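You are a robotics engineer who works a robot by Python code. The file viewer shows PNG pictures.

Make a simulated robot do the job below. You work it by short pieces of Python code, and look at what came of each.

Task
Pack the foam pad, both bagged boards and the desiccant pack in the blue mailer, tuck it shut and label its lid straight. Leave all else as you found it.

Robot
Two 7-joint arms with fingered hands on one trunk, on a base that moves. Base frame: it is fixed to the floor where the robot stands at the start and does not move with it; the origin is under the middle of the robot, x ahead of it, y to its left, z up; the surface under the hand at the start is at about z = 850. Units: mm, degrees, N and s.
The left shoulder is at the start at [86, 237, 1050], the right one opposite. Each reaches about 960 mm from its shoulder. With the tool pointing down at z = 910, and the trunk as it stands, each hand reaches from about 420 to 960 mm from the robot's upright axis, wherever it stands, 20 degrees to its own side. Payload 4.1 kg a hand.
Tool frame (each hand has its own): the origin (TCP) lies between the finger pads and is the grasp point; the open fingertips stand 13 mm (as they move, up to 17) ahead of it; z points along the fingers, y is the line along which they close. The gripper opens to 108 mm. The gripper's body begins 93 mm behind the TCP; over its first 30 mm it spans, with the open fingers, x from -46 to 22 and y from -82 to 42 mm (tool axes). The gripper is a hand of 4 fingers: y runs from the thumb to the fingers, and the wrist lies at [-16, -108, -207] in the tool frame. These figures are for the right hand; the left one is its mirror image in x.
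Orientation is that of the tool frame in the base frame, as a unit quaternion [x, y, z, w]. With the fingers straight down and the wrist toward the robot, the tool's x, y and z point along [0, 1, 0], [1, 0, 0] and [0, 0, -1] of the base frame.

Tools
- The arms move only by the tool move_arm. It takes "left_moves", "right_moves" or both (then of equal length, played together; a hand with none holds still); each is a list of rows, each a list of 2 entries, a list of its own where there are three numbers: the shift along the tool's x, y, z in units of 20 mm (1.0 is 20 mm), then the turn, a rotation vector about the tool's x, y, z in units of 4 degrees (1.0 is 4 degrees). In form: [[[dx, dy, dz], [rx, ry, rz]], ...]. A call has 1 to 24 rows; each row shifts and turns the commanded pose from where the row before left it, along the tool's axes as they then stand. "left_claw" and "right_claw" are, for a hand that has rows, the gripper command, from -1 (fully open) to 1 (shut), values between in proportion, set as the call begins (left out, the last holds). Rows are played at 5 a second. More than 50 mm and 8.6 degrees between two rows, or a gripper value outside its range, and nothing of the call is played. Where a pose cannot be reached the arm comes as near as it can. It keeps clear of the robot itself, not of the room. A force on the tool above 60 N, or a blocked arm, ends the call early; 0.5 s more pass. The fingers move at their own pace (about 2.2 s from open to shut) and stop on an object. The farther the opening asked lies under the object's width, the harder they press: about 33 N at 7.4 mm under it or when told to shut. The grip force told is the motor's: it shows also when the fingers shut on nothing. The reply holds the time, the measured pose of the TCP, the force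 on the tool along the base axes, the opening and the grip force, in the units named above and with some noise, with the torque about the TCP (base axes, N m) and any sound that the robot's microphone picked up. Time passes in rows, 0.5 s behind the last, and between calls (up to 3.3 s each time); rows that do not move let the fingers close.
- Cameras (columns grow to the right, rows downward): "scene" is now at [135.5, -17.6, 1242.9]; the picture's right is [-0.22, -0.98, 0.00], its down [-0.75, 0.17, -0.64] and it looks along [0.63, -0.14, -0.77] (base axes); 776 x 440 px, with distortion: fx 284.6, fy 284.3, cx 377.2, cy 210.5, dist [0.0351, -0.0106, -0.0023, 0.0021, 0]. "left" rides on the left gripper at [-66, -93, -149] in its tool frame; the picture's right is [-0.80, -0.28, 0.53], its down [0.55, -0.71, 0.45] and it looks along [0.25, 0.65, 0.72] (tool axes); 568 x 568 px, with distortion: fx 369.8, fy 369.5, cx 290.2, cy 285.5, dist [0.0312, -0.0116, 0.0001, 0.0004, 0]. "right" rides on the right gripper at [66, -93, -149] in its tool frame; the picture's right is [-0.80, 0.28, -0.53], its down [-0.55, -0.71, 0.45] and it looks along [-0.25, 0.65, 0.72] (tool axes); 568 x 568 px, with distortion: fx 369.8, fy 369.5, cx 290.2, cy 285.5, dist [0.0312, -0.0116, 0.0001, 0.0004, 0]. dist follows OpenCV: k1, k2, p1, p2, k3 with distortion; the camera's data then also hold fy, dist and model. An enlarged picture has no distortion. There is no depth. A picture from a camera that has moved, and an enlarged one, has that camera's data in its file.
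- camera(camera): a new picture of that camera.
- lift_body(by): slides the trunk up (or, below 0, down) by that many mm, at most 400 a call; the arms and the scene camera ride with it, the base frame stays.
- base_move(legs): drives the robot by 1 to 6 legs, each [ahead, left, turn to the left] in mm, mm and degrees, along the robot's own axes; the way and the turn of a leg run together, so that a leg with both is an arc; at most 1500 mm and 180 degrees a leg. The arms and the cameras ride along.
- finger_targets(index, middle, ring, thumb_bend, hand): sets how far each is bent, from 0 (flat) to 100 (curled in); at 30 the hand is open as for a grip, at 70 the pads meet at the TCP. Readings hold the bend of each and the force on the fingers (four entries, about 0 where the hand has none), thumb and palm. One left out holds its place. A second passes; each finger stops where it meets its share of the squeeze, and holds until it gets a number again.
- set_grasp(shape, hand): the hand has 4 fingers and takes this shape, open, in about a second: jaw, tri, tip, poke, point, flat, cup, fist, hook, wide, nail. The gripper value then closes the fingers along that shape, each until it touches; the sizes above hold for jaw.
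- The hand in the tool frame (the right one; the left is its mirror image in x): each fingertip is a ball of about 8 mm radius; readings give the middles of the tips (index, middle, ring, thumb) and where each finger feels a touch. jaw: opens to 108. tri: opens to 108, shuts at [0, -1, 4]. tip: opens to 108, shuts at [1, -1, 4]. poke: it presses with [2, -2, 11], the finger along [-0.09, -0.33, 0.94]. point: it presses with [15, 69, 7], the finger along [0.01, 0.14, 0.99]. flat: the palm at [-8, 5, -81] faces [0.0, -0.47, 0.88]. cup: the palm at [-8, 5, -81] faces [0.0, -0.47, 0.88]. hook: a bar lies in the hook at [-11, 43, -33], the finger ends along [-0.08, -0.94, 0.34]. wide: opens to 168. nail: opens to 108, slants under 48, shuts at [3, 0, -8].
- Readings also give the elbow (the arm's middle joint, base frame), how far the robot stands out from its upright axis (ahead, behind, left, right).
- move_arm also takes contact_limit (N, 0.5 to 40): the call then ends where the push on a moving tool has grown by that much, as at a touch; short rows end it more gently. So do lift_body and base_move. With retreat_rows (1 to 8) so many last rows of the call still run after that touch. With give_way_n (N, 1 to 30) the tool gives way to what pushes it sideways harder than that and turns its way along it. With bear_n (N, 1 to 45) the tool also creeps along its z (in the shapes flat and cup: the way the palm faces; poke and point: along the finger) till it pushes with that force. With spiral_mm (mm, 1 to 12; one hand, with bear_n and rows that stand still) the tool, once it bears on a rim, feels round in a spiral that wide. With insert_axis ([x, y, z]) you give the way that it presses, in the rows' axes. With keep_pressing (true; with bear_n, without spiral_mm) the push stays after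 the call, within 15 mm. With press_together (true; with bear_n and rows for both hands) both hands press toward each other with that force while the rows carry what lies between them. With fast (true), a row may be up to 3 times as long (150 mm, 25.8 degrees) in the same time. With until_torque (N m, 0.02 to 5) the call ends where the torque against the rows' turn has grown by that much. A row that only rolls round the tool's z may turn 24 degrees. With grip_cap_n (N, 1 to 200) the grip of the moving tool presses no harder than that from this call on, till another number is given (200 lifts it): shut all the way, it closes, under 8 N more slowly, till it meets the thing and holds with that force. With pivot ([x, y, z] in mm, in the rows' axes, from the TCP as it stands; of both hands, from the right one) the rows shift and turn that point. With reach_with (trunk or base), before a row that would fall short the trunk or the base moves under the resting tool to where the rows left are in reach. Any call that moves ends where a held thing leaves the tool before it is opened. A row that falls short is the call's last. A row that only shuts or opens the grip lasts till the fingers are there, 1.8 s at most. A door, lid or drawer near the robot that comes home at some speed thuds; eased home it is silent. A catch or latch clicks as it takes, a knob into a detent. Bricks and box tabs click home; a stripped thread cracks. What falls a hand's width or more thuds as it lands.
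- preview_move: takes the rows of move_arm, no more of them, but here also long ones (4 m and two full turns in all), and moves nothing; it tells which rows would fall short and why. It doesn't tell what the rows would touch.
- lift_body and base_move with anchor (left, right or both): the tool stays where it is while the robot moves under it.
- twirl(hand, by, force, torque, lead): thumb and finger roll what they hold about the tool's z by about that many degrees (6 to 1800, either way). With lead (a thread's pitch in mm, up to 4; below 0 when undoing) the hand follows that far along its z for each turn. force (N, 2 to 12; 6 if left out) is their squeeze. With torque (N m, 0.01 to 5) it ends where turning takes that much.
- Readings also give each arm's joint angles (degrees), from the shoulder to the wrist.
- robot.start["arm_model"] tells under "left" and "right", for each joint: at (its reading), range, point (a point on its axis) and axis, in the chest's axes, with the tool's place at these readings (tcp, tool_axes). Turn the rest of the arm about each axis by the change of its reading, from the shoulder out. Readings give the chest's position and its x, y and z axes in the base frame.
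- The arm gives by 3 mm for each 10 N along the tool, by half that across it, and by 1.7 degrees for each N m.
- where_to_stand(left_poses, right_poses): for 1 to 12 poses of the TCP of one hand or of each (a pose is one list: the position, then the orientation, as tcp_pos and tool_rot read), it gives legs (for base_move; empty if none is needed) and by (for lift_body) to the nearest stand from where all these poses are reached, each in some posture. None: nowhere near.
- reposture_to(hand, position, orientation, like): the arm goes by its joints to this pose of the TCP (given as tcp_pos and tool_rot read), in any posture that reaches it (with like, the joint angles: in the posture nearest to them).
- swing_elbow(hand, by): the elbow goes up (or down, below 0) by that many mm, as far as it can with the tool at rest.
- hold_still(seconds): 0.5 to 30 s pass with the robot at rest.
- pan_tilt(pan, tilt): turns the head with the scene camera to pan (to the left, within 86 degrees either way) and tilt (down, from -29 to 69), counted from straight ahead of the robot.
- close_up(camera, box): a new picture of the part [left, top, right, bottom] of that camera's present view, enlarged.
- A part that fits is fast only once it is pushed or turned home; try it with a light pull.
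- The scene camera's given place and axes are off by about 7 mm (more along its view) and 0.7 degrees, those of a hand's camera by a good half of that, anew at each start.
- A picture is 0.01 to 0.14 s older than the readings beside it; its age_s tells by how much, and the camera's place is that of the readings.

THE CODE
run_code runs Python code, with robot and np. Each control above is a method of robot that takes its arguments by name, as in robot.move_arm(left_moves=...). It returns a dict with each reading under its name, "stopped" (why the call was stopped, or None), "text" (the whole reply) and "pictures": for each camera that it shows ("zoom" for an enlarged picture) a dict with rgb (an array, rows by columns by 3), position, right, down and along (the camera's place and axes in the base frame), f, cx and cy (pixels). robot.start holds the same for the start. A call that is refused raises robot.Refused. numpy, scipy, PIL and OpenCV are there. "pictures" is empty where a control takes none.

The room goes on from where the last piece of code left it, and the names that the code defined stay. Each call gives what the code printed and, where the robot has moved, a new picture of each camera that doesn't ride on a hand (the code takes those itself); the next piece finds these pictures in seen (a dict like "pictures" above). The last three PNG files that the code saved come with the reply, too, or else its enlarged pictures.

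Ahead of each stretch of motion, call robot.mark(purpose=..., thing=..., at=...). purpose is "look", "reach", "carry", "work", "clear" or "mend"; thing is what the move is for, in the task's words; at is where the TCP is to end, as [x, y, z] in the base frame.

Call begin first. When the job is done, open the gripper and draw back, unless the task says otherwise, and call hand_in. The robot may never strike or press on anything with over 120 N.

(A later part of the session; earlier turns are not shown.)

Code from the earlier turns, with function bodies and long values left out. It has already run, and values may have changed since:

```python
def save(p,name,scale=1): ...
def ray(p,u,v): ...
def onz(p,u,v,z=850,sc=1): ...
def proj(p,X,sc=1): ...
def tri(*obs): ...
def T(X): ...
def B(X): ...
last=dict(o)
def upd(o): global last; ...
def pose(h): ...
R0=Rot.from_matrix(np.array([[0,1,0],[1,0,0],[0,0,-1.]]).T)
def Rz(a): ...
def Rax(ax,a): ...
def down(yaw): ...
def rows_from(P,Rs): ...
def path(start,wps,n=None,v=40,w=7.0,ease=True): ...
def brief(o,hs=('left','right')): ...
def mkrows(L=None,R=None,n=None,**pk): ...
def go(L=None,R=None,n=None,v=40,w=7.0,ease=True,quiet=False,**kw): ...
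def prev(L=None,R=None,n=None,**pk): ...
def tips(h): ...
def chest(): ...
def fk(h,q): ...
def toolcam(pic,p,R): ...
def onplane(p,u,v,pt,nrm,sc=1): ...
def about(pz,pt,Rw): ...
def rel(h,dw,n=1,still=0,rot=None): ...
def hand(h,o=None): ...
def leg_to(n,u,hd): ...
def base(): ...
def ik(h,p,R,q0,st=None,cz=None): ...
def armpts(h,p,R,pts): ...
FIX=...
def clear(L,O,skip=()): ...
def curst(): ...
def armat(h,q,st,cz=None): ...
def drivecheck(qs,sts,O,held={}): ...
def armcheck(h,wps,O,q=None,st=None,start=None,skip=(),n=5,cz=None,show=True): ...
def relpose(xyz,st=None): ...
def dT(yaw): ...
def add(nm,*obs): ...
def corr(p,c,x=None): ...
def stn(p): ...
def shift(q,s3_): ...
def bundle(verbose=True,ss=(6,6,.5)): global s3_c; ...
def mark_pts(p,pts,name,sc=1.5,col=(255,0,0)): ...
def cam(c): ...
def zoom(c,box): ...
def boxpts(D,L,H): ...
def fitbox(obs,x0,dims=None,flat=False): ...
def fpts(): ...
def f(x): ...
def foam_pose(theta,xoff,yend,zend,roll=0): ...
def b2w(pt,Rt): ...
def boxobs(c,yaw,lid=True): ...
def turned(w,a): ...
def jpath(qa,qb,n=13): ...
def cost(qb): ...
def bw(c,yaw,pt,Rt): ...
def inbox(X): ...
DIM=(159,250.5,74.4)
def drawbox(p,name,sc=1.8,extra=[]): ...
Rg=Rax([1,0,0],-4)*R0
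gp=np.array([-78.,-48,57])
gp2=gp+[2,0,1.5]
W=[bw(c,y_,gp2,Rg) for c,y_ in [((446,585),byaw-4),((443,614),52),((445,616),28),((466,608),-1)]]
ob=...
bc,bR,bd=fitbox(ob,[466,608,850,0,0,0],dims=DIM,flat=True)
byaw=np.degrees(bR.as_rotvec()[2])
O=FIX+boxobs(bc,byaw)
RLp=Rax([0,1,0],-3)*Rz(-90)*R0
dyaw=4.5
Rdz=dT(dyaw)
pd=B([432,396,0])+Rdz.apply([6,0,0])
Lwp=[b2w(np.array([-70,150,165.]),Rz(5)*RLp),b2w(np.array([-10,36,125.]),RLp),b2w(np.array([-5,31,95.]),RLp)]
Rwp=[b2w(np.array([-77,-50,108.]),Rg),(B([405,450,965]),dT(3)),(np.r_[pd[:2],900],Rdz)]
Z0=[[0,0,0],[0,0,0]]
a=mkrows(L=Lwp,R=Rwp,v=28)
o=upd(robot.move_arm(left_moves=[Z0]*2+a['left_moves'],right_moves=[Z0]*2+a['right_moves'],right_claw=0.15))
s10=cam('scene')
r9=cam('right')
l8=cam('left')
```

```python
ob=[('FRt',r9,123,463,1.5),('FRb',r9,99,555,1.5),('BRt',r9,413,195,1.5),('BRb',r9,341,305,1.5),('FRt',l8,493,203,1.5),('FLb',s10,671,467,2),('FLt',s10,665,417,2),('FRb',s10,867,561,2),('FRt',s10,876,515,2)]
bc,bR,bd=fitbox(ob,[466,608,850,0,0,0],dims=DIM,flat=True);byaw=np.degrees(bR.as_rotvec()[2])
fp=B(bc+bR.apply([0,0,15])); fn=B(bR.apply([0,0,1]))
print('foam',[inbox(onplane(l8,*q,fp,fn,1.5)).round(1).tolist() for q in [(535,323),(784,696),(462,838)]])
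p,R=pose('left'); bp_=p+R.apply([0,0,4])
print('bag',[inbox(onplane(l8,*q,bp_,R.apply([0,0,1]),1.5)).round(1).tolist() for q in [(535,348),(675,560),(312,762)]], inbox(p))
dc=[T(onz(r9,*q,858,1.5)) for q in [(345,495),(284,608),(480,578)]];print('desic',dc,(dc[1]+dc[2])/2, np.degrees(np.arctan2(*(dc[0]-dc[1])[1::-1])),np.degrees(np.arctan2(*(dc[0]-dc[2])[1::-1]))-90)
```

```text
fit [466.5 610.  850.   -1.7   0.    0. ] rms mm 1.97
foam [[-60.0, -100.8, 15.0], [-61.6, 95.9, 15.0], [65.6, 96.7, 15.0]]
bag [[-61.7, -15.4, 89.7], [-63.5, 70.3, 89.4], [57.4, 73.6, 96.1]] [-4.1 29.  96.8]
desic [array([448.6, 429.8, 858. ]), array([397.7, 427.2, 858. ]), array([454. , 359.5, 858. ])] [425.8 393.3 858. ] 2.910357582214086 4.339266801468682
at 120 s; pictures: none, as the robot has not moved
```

```python
RLp=Rax([0,1,0],-1.5)*Rz(-90)*R0
dyaw=3.8; Rdz=dT(dyaw); pd=B([428,395,0])+Rdz.apply([5,0,0])
o=go(L=[b2w(np.array([-3,30,36.]),RLp)],R=[(np.r_[pd[:2],870],Rdz)],v=17)
o=upd(robot.move_arm(left_moves=rel('left',[0,0,-12],6),contact_limit=2.0));brief(o,['left']);print(inbox(pose('left')[0]))
l8=cam('left');save(l8,'l8',1.2)
r9=cam('right');save(r9,'r9',1.2)
```

```text
t 121.3 stopped: None
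left T [465.  639.4 884.7] base [662.5 431.5 884.7] F_T [ 0.2 -0.2  0.5] w 81.8 gf 15.6 ff [7.4, 3.1, 2.6, 0.0, 13.1, 0.1] J [66.8, 35.7, -51.0, 91.9, 103.6, -81.4, -54.6]
right T [428.3 402.2 868.7] base [543.6 222.9 868.7] F_T [ 0.8 -0.5 -0.1] w 71.9 gf 0.0 ff [0.1, 0.1, 0.0, 0.1, 0.0, 0.0] J [91.0, 56.7, -93.2, 133.4, -125.4, 89.6, -57.6]
  >> left joints allow a turn about the tool's z of: [130.0, -200.0]
  >> right joints allow a turn about the tool's z of: [270.0, -70.0]
t 122.9 stopped: stopped in row 6 (left hand): the force on the tool changed by as much as was asked; the commanded pose now lies on the row's line, as far along as the tool got
left T [465.5 638.8 878. ] base [662.8 430.7 878. ] F_T [-0.8  0.2  0.2] w 80.9 gf 15.9 ff [8.0, 3.1, 2.7, 0.1, 13.4, 0.0] J [66.2, 35.5, -51.2, 91.7, 103.1, -81.1, -55.1]
  >> left joints allow a turn about the tool's z of: [130.0, -200.0]
  >> stopped in row 6 (left hand): the force on the tool changed by as much as was asked; the commanded pose now lies on the row's line, as far along as the tool got
[-1.8 28.8 27.5]
at 123 s; pictures: scene, l8.png, r9.png
```

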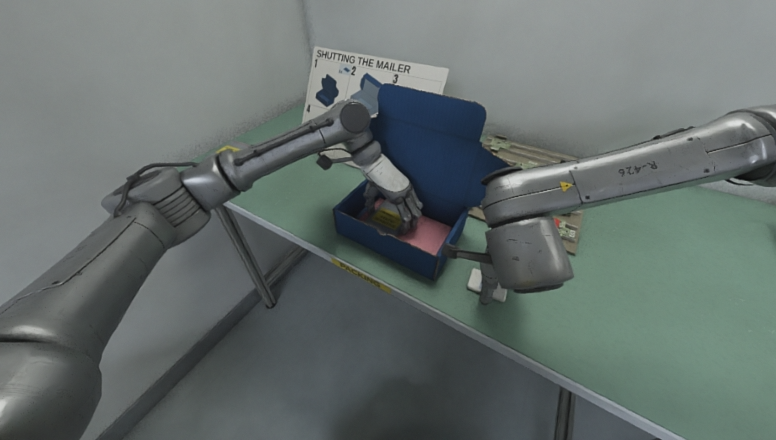

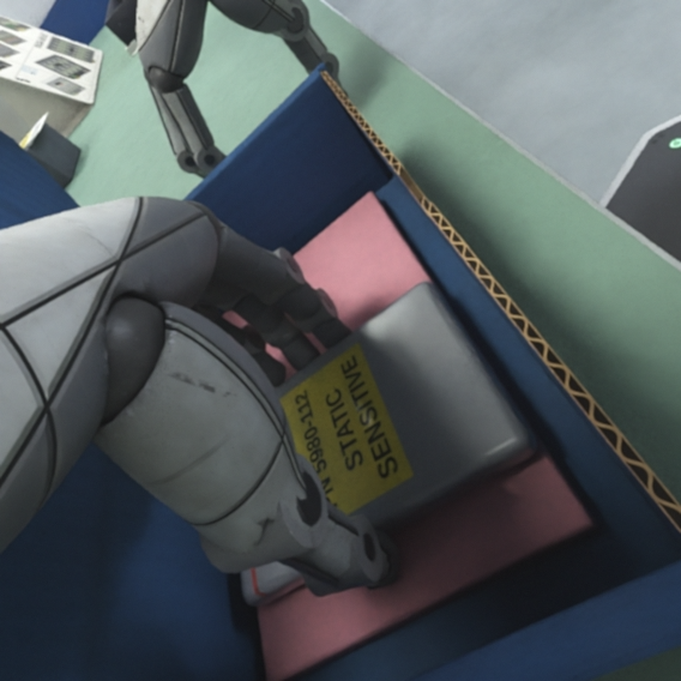

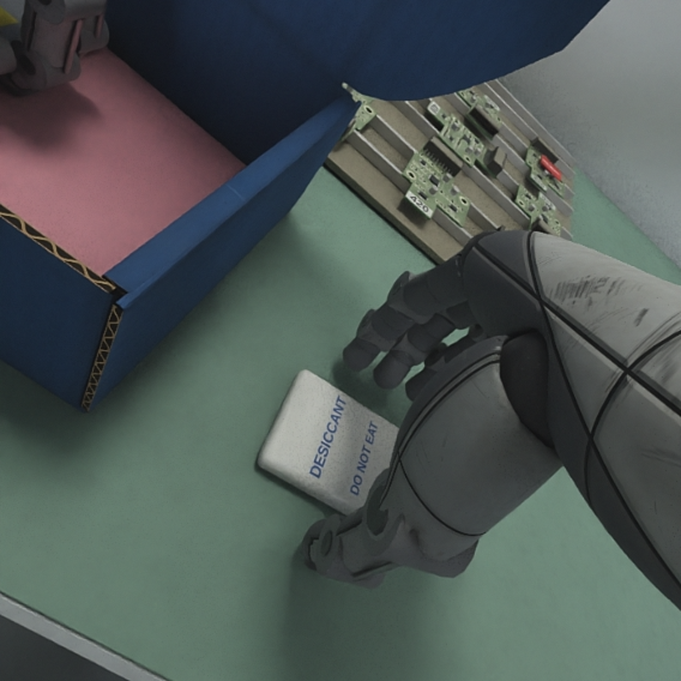

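```python
robot.mark(purpose='reach',thing='desiccant pack',at=[float(pd[0]),float(pd[1]),863])
o=upd(robot.move_arm(right_moves=rel('right',[0,0,-9],5),contact_limit=2.5,grip_cap_n=12));brief(o,['right']);hand('right',o)
o=upd(robot.move_arm(left_moves=[Z0]*5,right_moves=[Z0]*5,left_claw=-0.84,right_claw=0.75));brief(o);hand('right',o);hand('left',o)
l8=cam('left');save(l8,'l8',1.2)
r9=cam('right');save(r9,'r9',1.5)
```

```text
t 124.6 stopped: stopped in row 5 (right hand): the force on the tool changed by as much as was asked; the commanded pose now lies on the row's line, as far along as the tool got
right T [429.1 400.3 862.4] base [543.7 220.9 862.4] F_T [ 0.4 -0.1  0.6] w 71.9 gf 0.2 ff [0.0, 0.2, 0.0, 0.0, 0.0, 0.1] J [90.3, 56.4, -93.5, 133.1, -126.4, 89.5, -57.4]
  >> right joints allow a turn about the tool's z of: [270.0, -70.0]
  >> stopped in row 5 (right hand): the force on the tool changed by as much as was asked; the commanded pose now lies on the row's line, as far along as the tool got
right wide tips [[9.0, 43.5, 4.7], [-10.3, 43.5, 3.8], [-26.6, 44.7, 0.9], [-4.4, -43.5, 3.0]] bend [44.0, 44.0, 44.0, 43.0] touch None
 [[471.9, 412.2, 857.9], [473.2, 393.0, 858.9], [475.5, 376.8, 861.9], [386.0, 393.0, 859.1]]
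t 126.9 stopped: None
left T [465.6 638.6 878. ] base [662.8 430.5 878. ] F_T [-0.7 -0.4  0.6] w 99.0 gf 0.0 ff [0.0, 0.0, 0.0, 0.0, 0.1, 0.1] J [66.2, 35.5, -51.3, 91.7, 103.1, -81.1, -55.1]
right T [429.  400.3 862.7] base [543.6 220.9 862.7] F_T [ 0.7 -0.2  1.5] w 44.4 gf 12.3 ff [6.2, 3.6, 1.9, 0.1, 12.1, 0.0] J [90.3, 56.4, -93.5, 133.1, -126.3, 89.5, -57.4]
  >> left joints allow a turn about the tool's z of: [130.0, -200.0]
  >> right joints allow a turn about the tool's z of: [270.0, -70.0]
right wide tips [[8.4, 29.1, 4.6], [-9.6, 29.8, 4.2], [-27.5, 29.2, 1.6], [-2.5, -32.6, 2.9]] bend [54.0, 54.0, 55.0, 54.0] touch [[7.4, 24.4, 3.9], [-10.6, 23.6, 4.3], [-27.5, 23.4, 3.4], [-2.8, -26.0, 2.9]]
 [[457.5, 410.6, 858.2], [459.4, 392.7, 858.7], [460.0, 374.8, 861.4], [396.7, 395.6, 859.6]]
left jaw tips [[-8.9, 56.7, 4.2], [9.0, 58.5, 4.0], [27.9, 58.6, 0.1], [7.5, -57.6, 1.8]] bend [33.0, 33.0, 33.0, 34.0] touch None
 [[455.0, 582.2, 873.3], [472.9, 579.9, 874.0], [491.6, 579.2, 878.5], [475.0, 696.0, 876.7]]
at 127 s; pictures: scene, l8.png, r9.png
```

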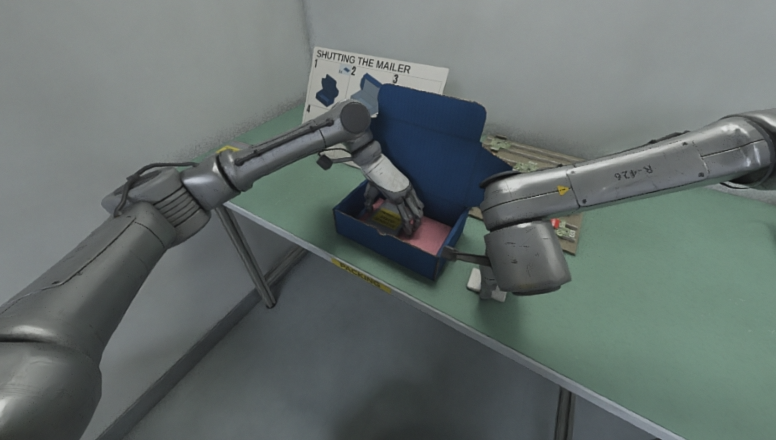

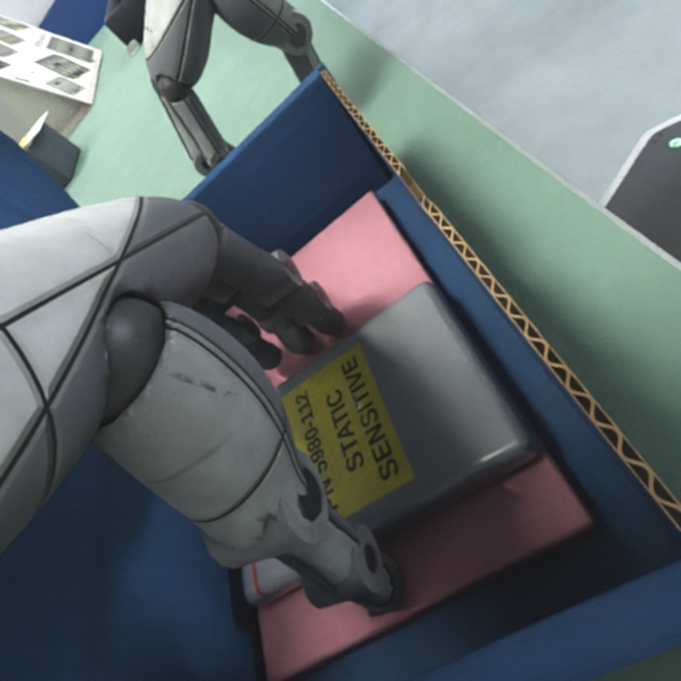

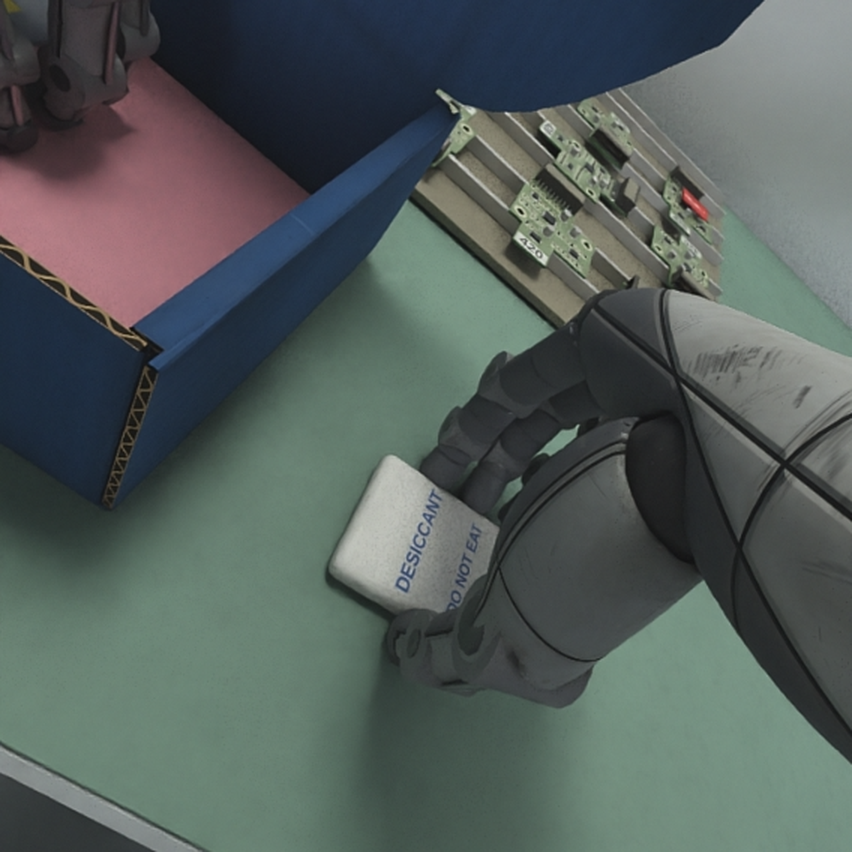

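```python
O=FIX+boxobs(bc,byaw)
st=curst(); st2=np.array([-150,600,0.])
Lwp=[b2w(np.array([-8,32,110.]),RLp),(B([340,760,1030]),dT(-50)),(relpose([500,430,1060]),dT(st[2]+5))]
Rwp=[(pose('right')[0]+[0,0,40],pose('right')[1]),(relpose([500,-280,1000]),dT(st[2]-5))]
qL=armcheck('left',Lwp,O,skip=('table','mailer')); qR=armcheck('right',Rwp,O,skip=('table',))
drivecheck({'left':qL,'right':qR},[st.round(0),st2],O,{'right':[((0,0,5),45)]})
pL,RL,_=armat('left',qL,st2)
b2=np.array([486,1228,864.])
q=armcheck('left',[(B(b2+[0,-20,60]),dT(90)),(B(b2),dT(90)),(B(b2+[-20,-40,120]),dT(90))],O,q=qL,st=st2,start=(pL,RL),skip=('table',))
armcheck('left',[(B([400,800,1020]),dT(90)),(B([462,640,980]),dT(88)),(B([466,640,892]),dT(88))],O,q=q,st=st2,start=(B(b2+[-20,-40,120]),dT(90)),skip=('table','mailer'))
armcheck('left',[(B([380,900,1020]),dT(0)),(B([455,640,980]),dT(-90)),(B([466,640,892]),dT(-90))],O,q=q,st=st2,start=(B(b2+[-20,-40,120]),dT(90)),skip=('table','mailer'))
prev(L=Lwp,R=Rwp)
```

```text
left T [459.4 642.2 960.5] q [ 72.  38. -48.  93. 109. -86. -51.] err 0.0 elbow [ 163.  876. 1091.] (13, 'fore', 'tuck')
left T [ 340.  760. 1030.] q [ 62.  69. -38. 121. 106. -72. -12.] err 0.0 elbow [ -24.  973. 1138.] (58, 'wrist', 'tuck')
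left T [ 181.6  953.  1060. ] q [ 43. 115. -38. 137.  79. -54.  59.] err 0.0 elbow [-262.  909. 1292.] (160, 'fing', 'lid')
right T [429.  400.3 902.7] q [  94.   59.  -91.  133. -121.   90.  -60.] err 0.0 elbow [ 483.  120. 1244.] (33, 'fing', 'lid')
right T [ 497.3  317.1 1000. ] q [ 100.   90.  -90.  130. -108.   66. -108.] err 0.0 elbow [ 386.  -60. 1285.] (29, 'fing', 'lid')
left [-75. 346.  26.] -> [-150.  600.    0.] (91, 'fore', 'wallL', np.float64(1.0))
right [-75. 346.  26.] -> [-150.  600.    0.] (69, 'fing', 'lid', np.float64(0.0))
left T [ 486. 1208.  924.] q [  53.   73.  -53.   88.   52. -102.  112.] err 0.0 elbow [ 133. 1163. 1113.] (60, 'fing', 'wallL')
left T [ 486. 1228.  864.] q [ 49.  71. -55.  84.  49. -96. 112.] err 0.0 elbow [ 130. 1161. 1088.] (40, 'fing', 'wallL')
left T [ 466. 1188.  984.] q [  56.   77.  -50.   95.   56. -110.  113.] err 0.0 elbow [ 123. 1170. 1140.] (48, 'fing', 'wallL')
left T [ 400.  800. 1020.] q [ 113.   53. -101.  120.  105. -103.  171.] err 0.0 elbow [ 239.  982. 1341.] (54, 'cam', 'tuck')
left T [462. 640. 980.] q [ 112.   27. -101.   93.  107. -102.  168.] err 0.0 elbow [ 293.  820. 1303.] (-10, 'cam', 'tuck')
left T [466. 640. 892.] q [ 105.   23. -104.   92.  101.  -96.  171.] err 0.0 elbow [ 309.  810. 1250.] (-14, 'cam', 'lid')
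left T [ 380.  900. 1020.] q [ 53.  86. -42. 141.  64. -79.  72.] err 0.0 elbow [  75. 1192. 1171.] (85, 'fore', 'wallL')
left T [455. 640. 980.] q [ 69.  44. -47. 104.  98. -74. -20.] err 0.0 elbow [ 272. 1013. 1094.] (24, 'wrist', 'tuck')
left T [466. 640. 892.] q [ 63.  42. -52. 102.  92. -69. -25.] err 0.0 elbow [ 264. 1009. 1047.] (9, 'fore', 'lid')
22 rows: every row is in reach
left fingertips at the last pose, as now bent (base frame): [[566.0, 828.0, 1055.0], [564.0, 846.0, 1055.0], [561.0, 864.0, 1059.0], [450.0, 822.0, 1057.0]]
right fingertips at the last pose, as now bent (base frame): [[606.0, 128.0, 996.0], [607.0, 110.0, 996.0], [606.0, 93.0, 999.0], [545.0, 116.0, 997.0]]
at 127 s; pictures: scene
```

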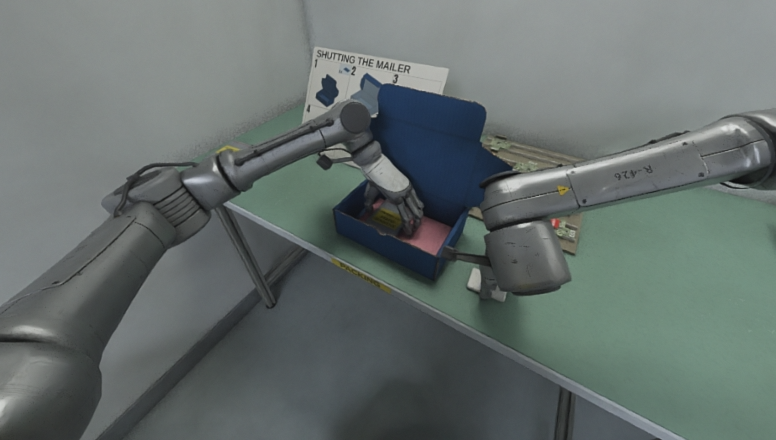

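```python
Lwp[-1]=(relpose([550,410,1040]),dT(st[2]+10))
robot.mark(purpose='reach',thing='second bagged board',at=B([486,1228,864]).tolist())
o=go(L=Lwp,R=Rwp,left_claw=-0.9);hand('right',o);print(T(last['left_elbow']),T(last['right_elbow']))
st2=np.array([-150,585,0.])
drivecheck({'left':last['left_joint angles'],'right':last['right_joint angles']},[curst().round(0),st2],O,{'right':[((0,0,5),45)]})
s11=cam('scene');save(s11,'s11',2)
l9=cam('left');save(l9,'l9',1.5)
```

```text
t 132.6 stopped: None
left T [ 234.3  957.1 1039.5] base [ 560.3  810.5 1039.5] F_T [-0.1 -0.9  0.2] w 101.6 gf 0.0 ff [0.0, 0.1, 0.0, 0.0, 0.0, 0.0] J [47.0, 99.2, -36.9, 133.0, 70.9, -70.8, 66.3]
right T [ 495.1  317.4 1000.2] base [ 575.8  119.9 1000.2] F_T [-0.2  0.  -0.4] w 43.9 gf 12.0 ff [6.6, 3.6, 1.1, 0.1, 11.1, 0.0] J [98.9, 90.8, -87.2, 129.6, -106.4, 67.3, -108.8]
  >> left joints allow a turn about the tool's z of: [220.0, -110.0]
  >> right joints allow a turn about the tool's z of: [310.0, -40.0]
right wide tips [[8.6, 29.0, 4.0], [-10.4, 28.7, 3.5], [-26.9, 27.2, -0.2], [-2.5, -32.6, 2.9]] bend [54.0, 54.0, 55.0, 55.0] touch [[9.3, 23.9, 4.5], [-10.0, 23.8, 3.6], [-26.8, 23.7, 6.0], [-2.8, -26.3, 2.9]]
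 [[519.1, 335.9, 996.2], [525.7, 318.0, 996.6], [530.2, 302.1, 1000.3], [465.6, 303.4, 997.3]]
[-201.6  955.8 1214.4] [ 382.9  -64.  1276.9]
left [-75. 346.  26.] -> [-150.  585.    0.] (90, 'fore', 'wallL', np.float64(1.0))
right [-75. 346.  26.] -> [-150.  585.    0.] (70, 'fing', 'lid', np.float64(0.0))
at 133 s; pictures: scene, s11.png, l9.png
```

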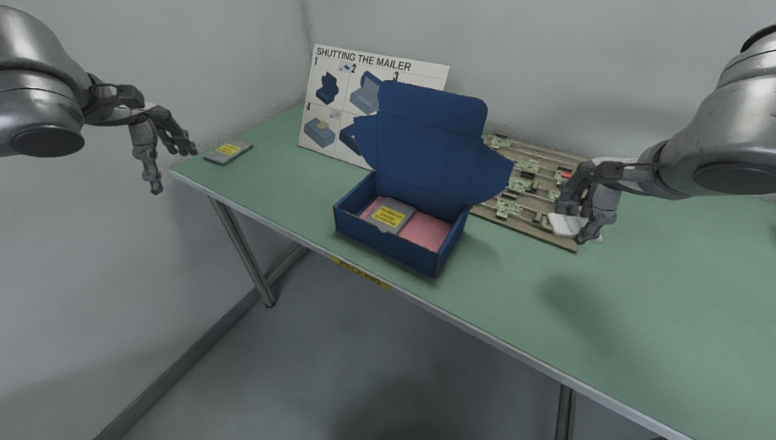

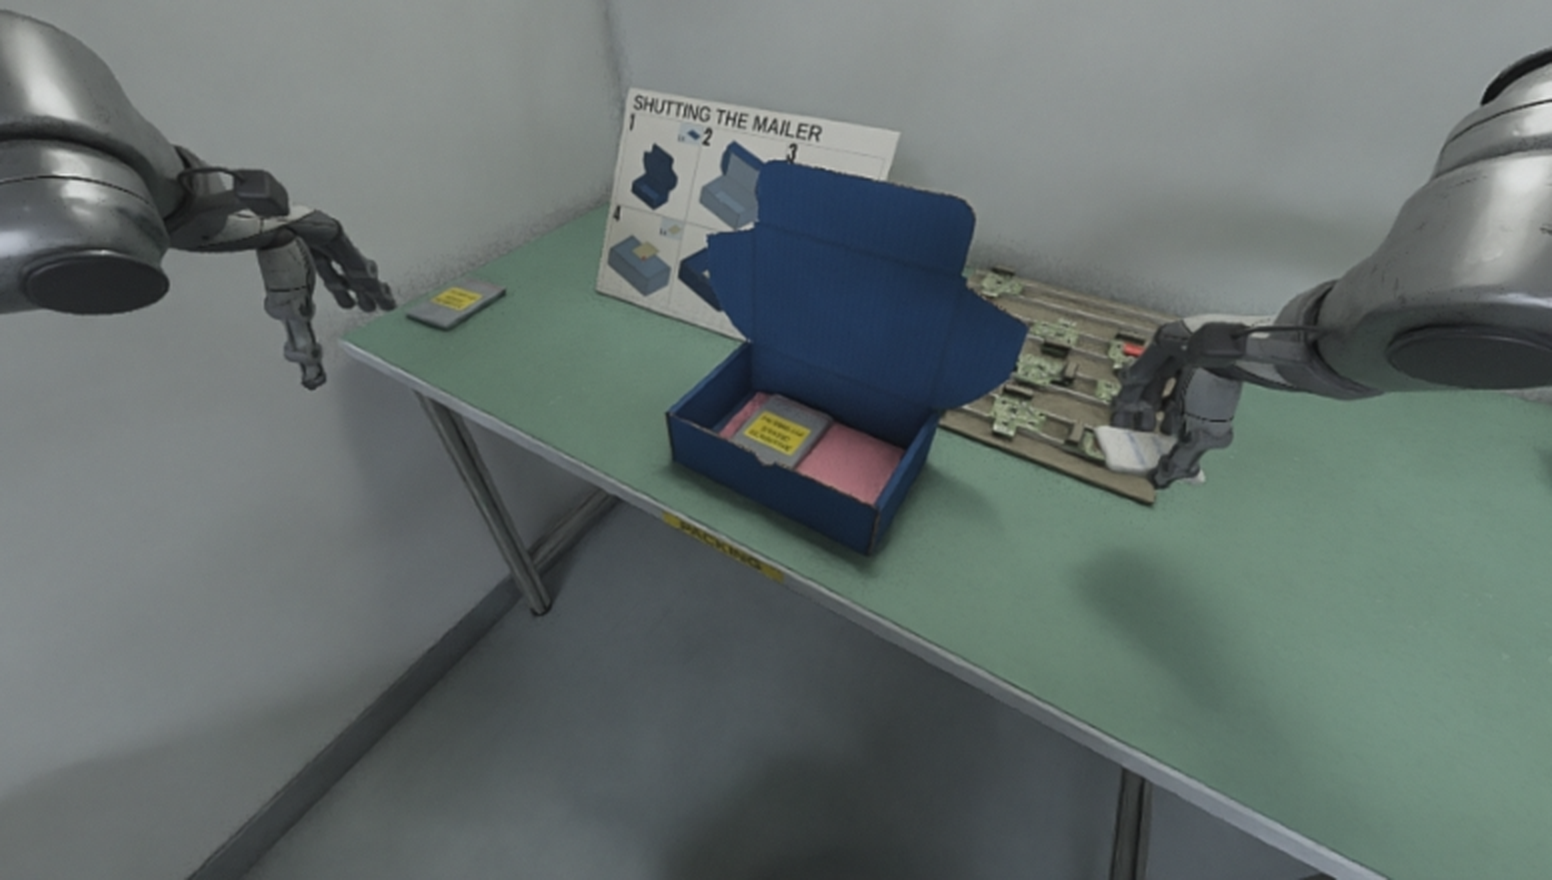

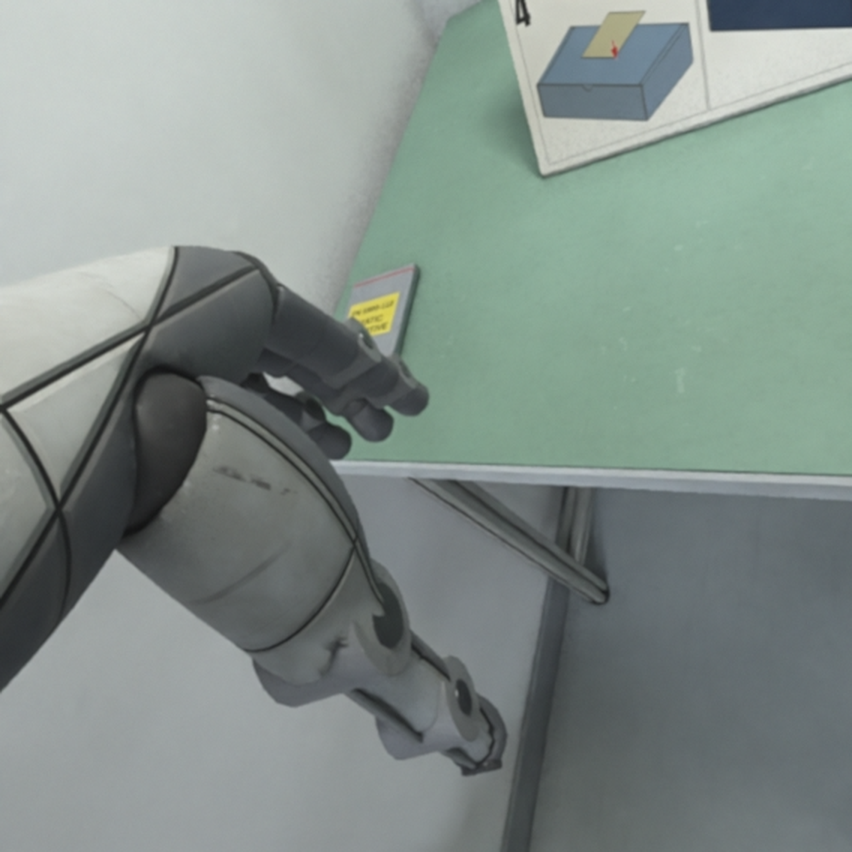

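```python
print('bag2',[T(onz(s11,*q,860,2)).round(0).tolist() for q in [(406,315),(446,328),(506,290),(467,279)]],T(onz(l9,417,264,860,1.5)),T(onz(l9,349,288,860,1.5)))
print('table corner',T(onz(s11,340,340,850,2)),T(onz(l9,447,19,850,1.5)),T(onz(l9,350,275,850,1.5)),'skirting',T(onz(l9,531,840,0,1.5)),T(onz(l9,565,590,0,1.5)))
o=upd(robot.base_move(legs=[leg_to(*st2)])); brief(o); base();hand('right',o)
s12=cam('scene');save(s12,'s12',2)
l10=cam('left');save(l10,'l10',1.5)
r10=cam('right');save(r10,'r10',1.2)
```

```text
bag2 [[418.0, 1261.0, 860.0], [427.0, 1180.0, 860.0], [548.0, 1190.0, 860.0], [539.0, 1273.0, 860.0]] [ 550.2 1193.2  860. ] [ 538.7 1284.   860. ]
table corner [ 334.3 1299.9  850. ] [1032.6 1303.7  850. ] [ 569.3 1304.3  850. ] skirting [ -56.7 1331.6   -0. ] [ 400.2 1340.6   -0. ]
t 135.1 stopped: None
left T [ 399.5  995.1 1039.9] base [ 728.2  787.1 1039.9] F_T [-0.2 -0.5  0.3] w 101.6 gf 0.0 ff [0.0, 0.0, 0.1, 0.0, 0.0, 0.0] J [46.9, 99.4, -36.8, 133.1, 71.0, -70.7, 66.4]
right T [ 350.4  306.  1000.3] base [ 436.5  160.9 1000.3] F_T [0.8 0.2 0.5] w 44.2 gf 11.9 ff [6.7, 3.9, 1.1, 0.1, 11.4, 0.0] J [98.9, 90.8, -87.2, 129.6, -106.4, 67.4, -108.7]
base T [-150.2  582. ] heading -0.1 chest [72.3, 597.2, 1124.8]
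right wide tips [[8.6, 29.0, 4.0], [-10.4, 28.7, 3.5], [-26.9, 27.2, -0.2], [-2.5, -32.6, 2.9]] bend [54.0, 54.0, 55.0, 54.0] touch [[9.0, 24.4, 4.4], [-9.3, 24.1, 3.5], [-27.9, 24.2, 4.3], [-3.0, -26.1, 2.9]]
 [[380.0, 311.9, 996.3], [378.0, 293.1, 996.7], [375.0, 276.8, 1000.4], [317.7, 306.5, 997.5]]
at 135 s; pictures: scene, s12.png, l10.png, r10.png
```

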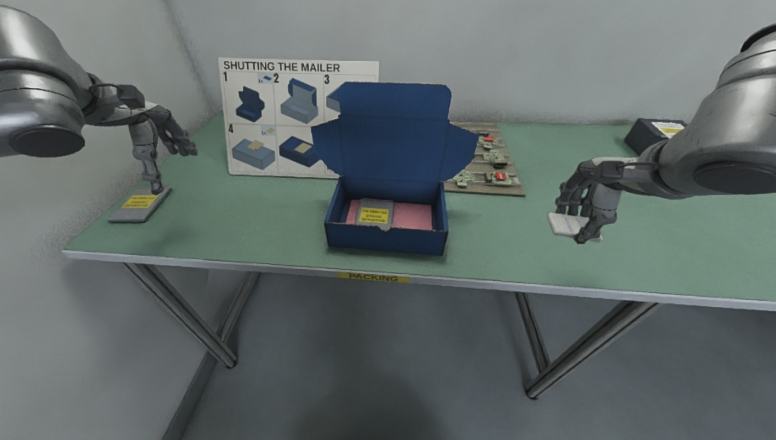

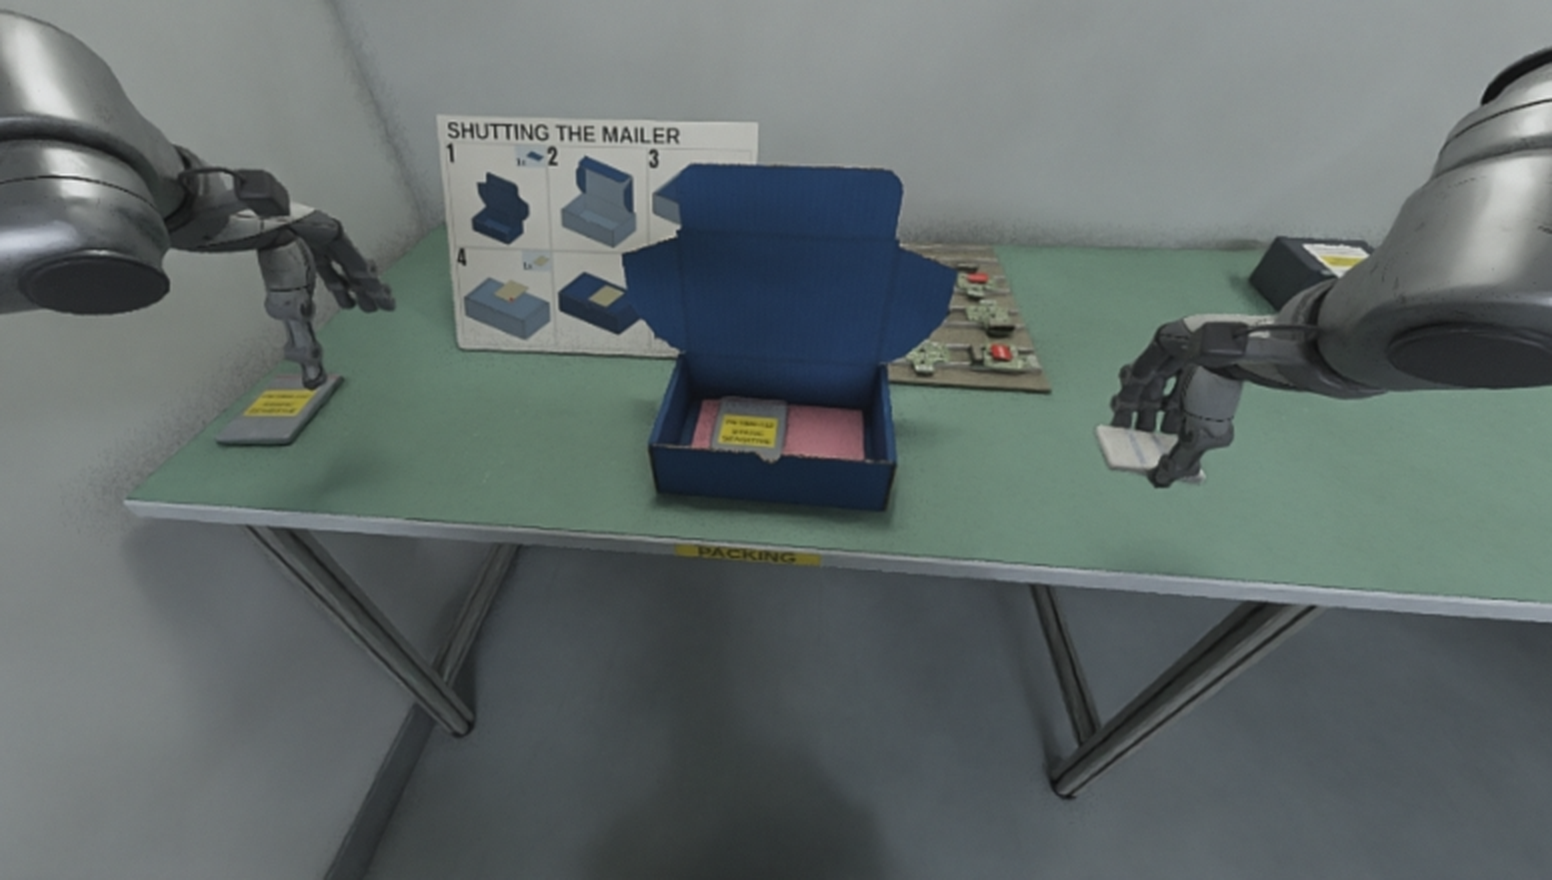

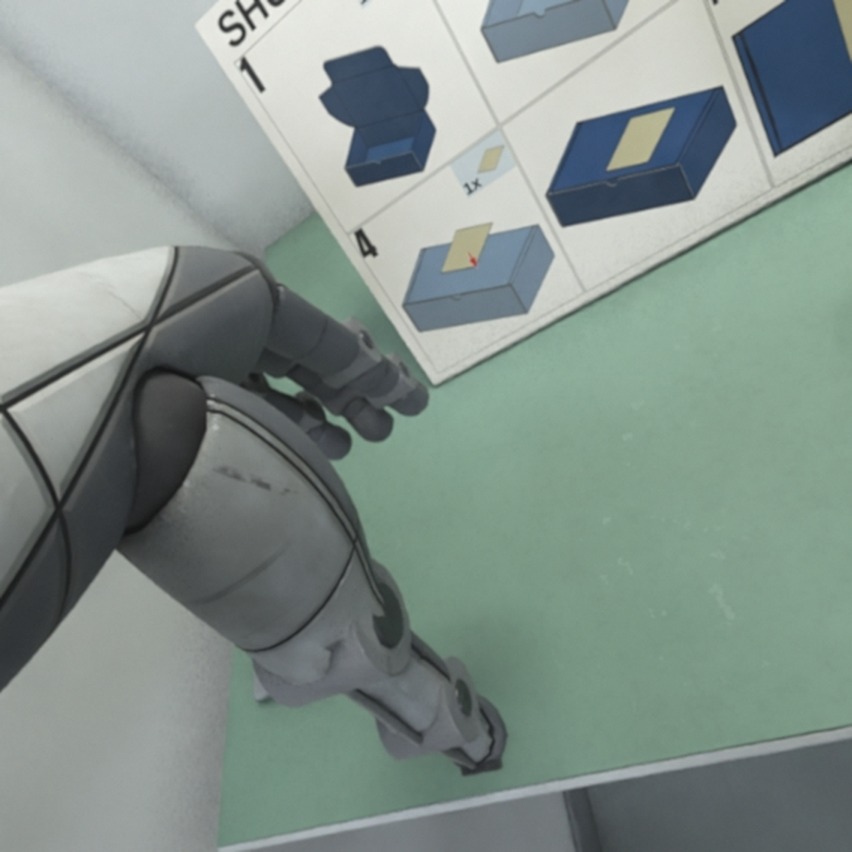

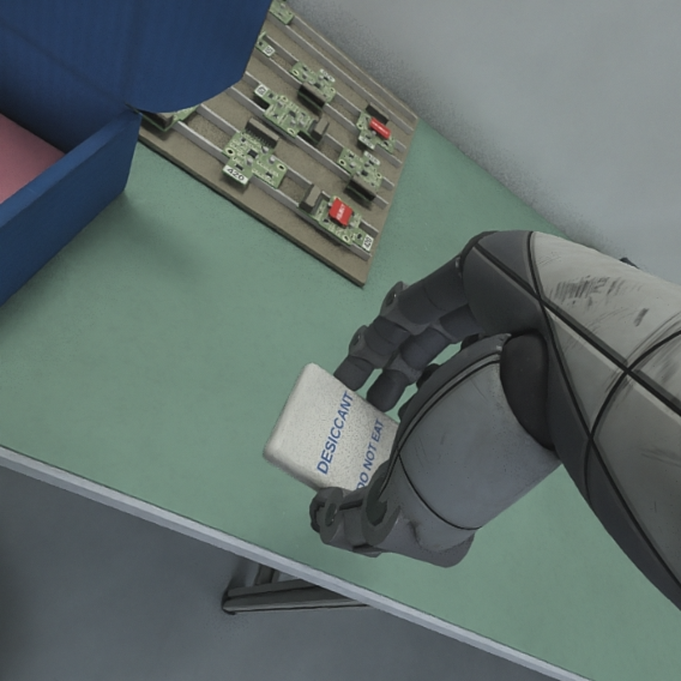

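```python
c2=np.array([T(onz(s12,*q,860,2)) for q in [(217,441),(289,443),(344,375),(270,373)]]);print(c2.round(0).tolist(),c2.mean(0))
Rb2=dT(94.5); pb=B([484,1226,0])-Rb2.apply([4,0,0])
Lwp=[(B([465,1160,985]),dT(65)),(np.r_[pb[:2],912],Rb2)]
Rwp=[(B([440,370,930]),dT(0))]
armcheck('left',Lwp,O,skip=('table',)); armcheck('right',Rwp,O,skip=('table',))
prev(L=Lwp,R=Rwp)
o=go(L=Lwp,R=Rwp,left_claw=-1);hand('right',o);print(T(last['left_elbow']))
l10=cam('left');save(l10,'l10',1.5)
zb2=zoom('scene',[70,120,230,260]);save(zb2,'zb',1.5)
```

```text
[[421.0, 1261.0, 860.0], [424.0, 1176.0, 860.0], [551.0, 1190.0, 860.0], [547.0, 1289.0, 860.0]] [ 485.9 1229.1  860. ]
left T [ 465. 1160.  985.] q [ 50.  84. -46. 105.  56. -95.  96.] err 0.0 elbow [  82. 1176. 1148.] (91, 'fore', 'wallL')
left T [ 488.  1226.3  912. ] q [  53.   72.  -51.   82.   51. -102.  111.] err 0.0 elbow [ 139. 1145. 1099.] (43, 'fing', 'wallL')
right T [440. 370. 930.] q [  92.   72.  -90.  115. -115.   61. -107.] err 0.0 elbow [ 189.   73. 1244.] (47, 'fing', 'lid')
14 rows: every row is in reach
left fingertips at the last pose, as now bent (base frame): [[918.0, 1026.0, 907.0], [900.0, 1030.0, 907.0], [882.0, 1036.0, 911.0], [869.0, 917.0, 909.0]]
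right fingertips at the last pose, as now bent (base frame): [[573.0, 186.0, 926.0], [566.0, 169.0, 926.0], [559.0, 153.0, 930.0], [512.0, 197.0, 927.0]]
t 139.2 stopped: None
left T [ 487.3 1226.1  911.4] base [892.6 971.6 911.4] F_T [ 0.8 -0.2 -0.8] w 104.0 gf 0.1 ff [0.0, 0.0, 0.0, 0.1, 0.0, 0.0] J [52.0, 73.7, -51.0, 83.9, 51.5, -102.3, 111.7]
right T [440.  369.1 928.9] base [542.7 187.9 928.9] F_T [-0.6  0.7 -0.2] w 43.9 gf 11.8 ff [6.6, 4.0, 0.9, 0.0, 11.2, 0.1] J [92.9, 72.7, -89.7, 115.7, -115.1, 61.0, -107.2]
  >> left joints allow a turn about the tool's z of: [160.0, -60.0]
  >> right joints allow a turn about the tool's z of: [310.0, -30.0]
right wide tips [[8.6, 29.0, 4.0], [-10.4, 28.7, 3.5], [-26.9, 27.2, -0.2], [-2.5, -32.6, 2.9]] bend [54.0, 54.0, 55.0, 54.0] touch [[8.7, 24.3, 4.2], [-10.5, 23.4, 4.5], [-27.5, 24.6, 4.8], [-2.8, -26.0, 3.1]]
 [[469.0, 377.8, 925.0], [468.7, 358.8, 925.5], [467.2, 342.3, 929.2], [407.4, 366.6, 925.9]]
[ 134.4 1147.4 1099.7]
at 139 s; pictures: scene, l10.png, zb.png
```

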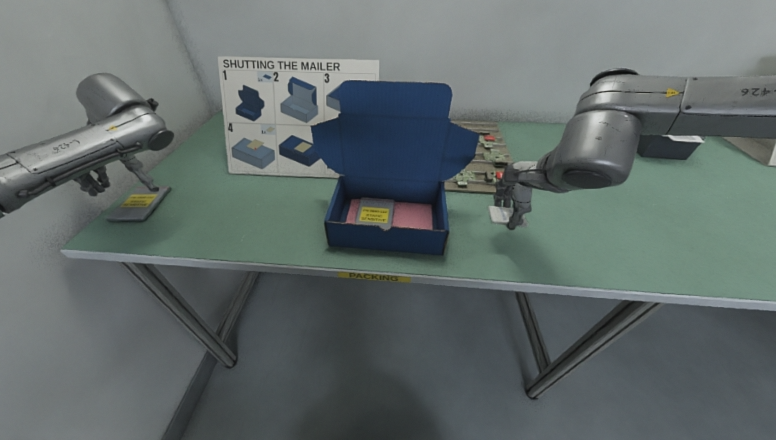

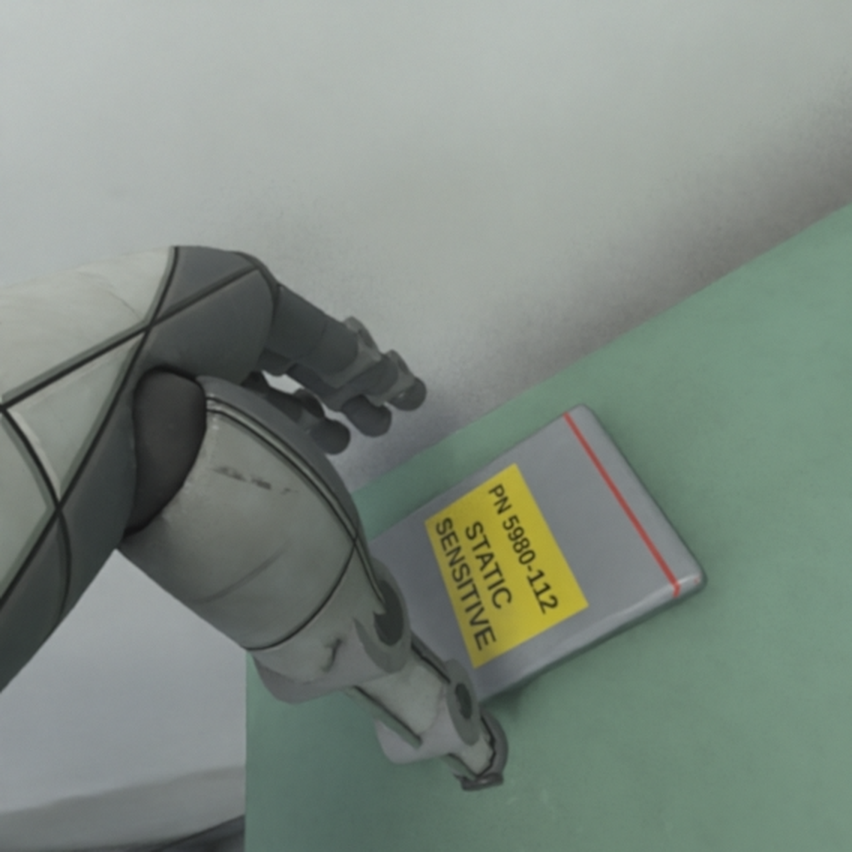

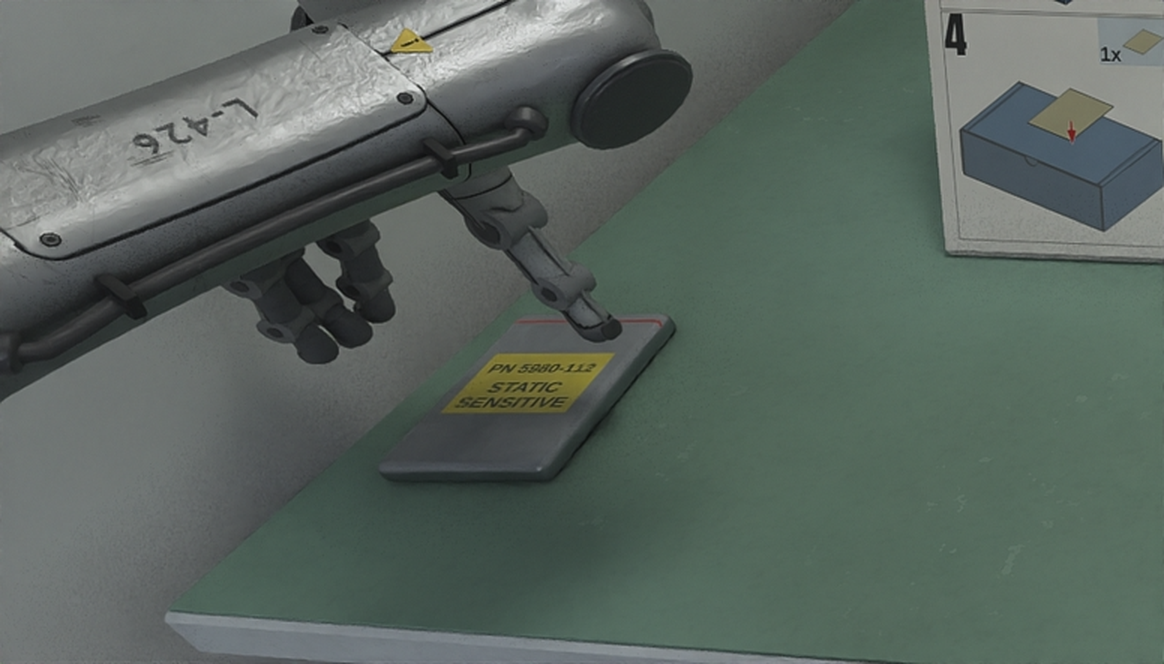

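```python
lp=[T(onz(l10,*q,863,1.5)) for q in [(515,463),(589,605),(474,668),(425,520)]]
print(np.round(lp,1).tolist(),np.mean(lp,0))
print([T(onz(l10,*q,859,1.5)).round(1).tolist() for q in [(582,402),(709,583),(370,540),(480,698)]])
print([T(onz(zb2,*q,863,1.5)).round(1).tolist() for q in [(491,354),(616,353),(565,412),(441,413)]])
print('table left edge',T(onz(l10,600,348,850,1.5)))
```

```text
[[507.2, 1266.8, 863.0], [513.2, 1202.5, 863.0], [465.6, 1198.3, 863.0], [460.2, 1263.2, 863.0]] [ 486.5 1232.7  863. ]
[[542.1, 1280.1, 859.0], [550.3, 1195.6, 859.0], [427.7, 1270.5, 859.0], [463.0, 1189.4, 859.0]]
[[508.0, 1266.8, 863.0], [514.1, 1199.6, 863.0], [467.0, 1195.8, 863.0], [461.2, 1259.3, 863.0]]
table left edge [ 559.3 1307.7  850. ]
at 139 s; pictures: none, as the robot has not moved
```

```python
Rb2=dT(94.6); pb=B([484.5,1232,0])-Rb2.apply([4,0,0])
o=go(L=[(np.r_[pb[:2],863.8],Rb2)],v=15)
o=upd(robot.move_arm(left_moves=[Z0]*5,left_claw=1,grip_cap_n=16));brief(o,['left']);hand('left',o)
l10=cam('left');save(l10,'l10',1.2)
zb2=zoom('scene',[300,70,490,270]);save(zb2,'zb',1.8)
```

```text
t 140.7 stopped: None
left T [ 487.4 1232.1  862.7] base [894.9 977.2 862.7] F_T [-0.8  0.2  0.1] w 104.0 gf 0.1 ff [0.1, 0.1, 0.0, 0.1, 0.0, 0.0] J [48.7, 71.3, -51.8, 81.2, 49.3, -98.1, 112.6]
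  >> left joints allow a turn about the tool's z of: [150.0, -50.0]
t 143.4 stopped: None
left T [ 487.3 1232.3  863. ] base [894.9 977.4 863. ] F_T [-0.6  0.8  0.3] w 79.0 gf 16.2 ff [8.7, 5.1, 2.7, 0.0, 15.7, 0.1] J [48.8, 71.3, -51.8, 81.2, 49.3, -98.1, 112.6]
  >> left joints allow a turn about the tool's z of: [150.0, -50.0]
left jaw tips [[-9.4, 47.7, 4.1], [8.6, 48.4, 3.2], [27.1, 48.0, 0.4], [4.6, -47.8, 3.0]] bend [40.0, 40.0, 41.0, 42.0] touch [[-8.7, 43.5, 3.5], [9.9, 42.5, 6.9], [26.7, 41.9, -0.3], [4.8, -43.5, 2.2]]
 [[492.8, 1280.6, 858.8], [474.8, 1279.9, 859.7], [456.4, 1278.0, 862.5], [486.7, 1184.3, 860.1]]
at 143 s; pictures: scene, l10.png, zb.png
```

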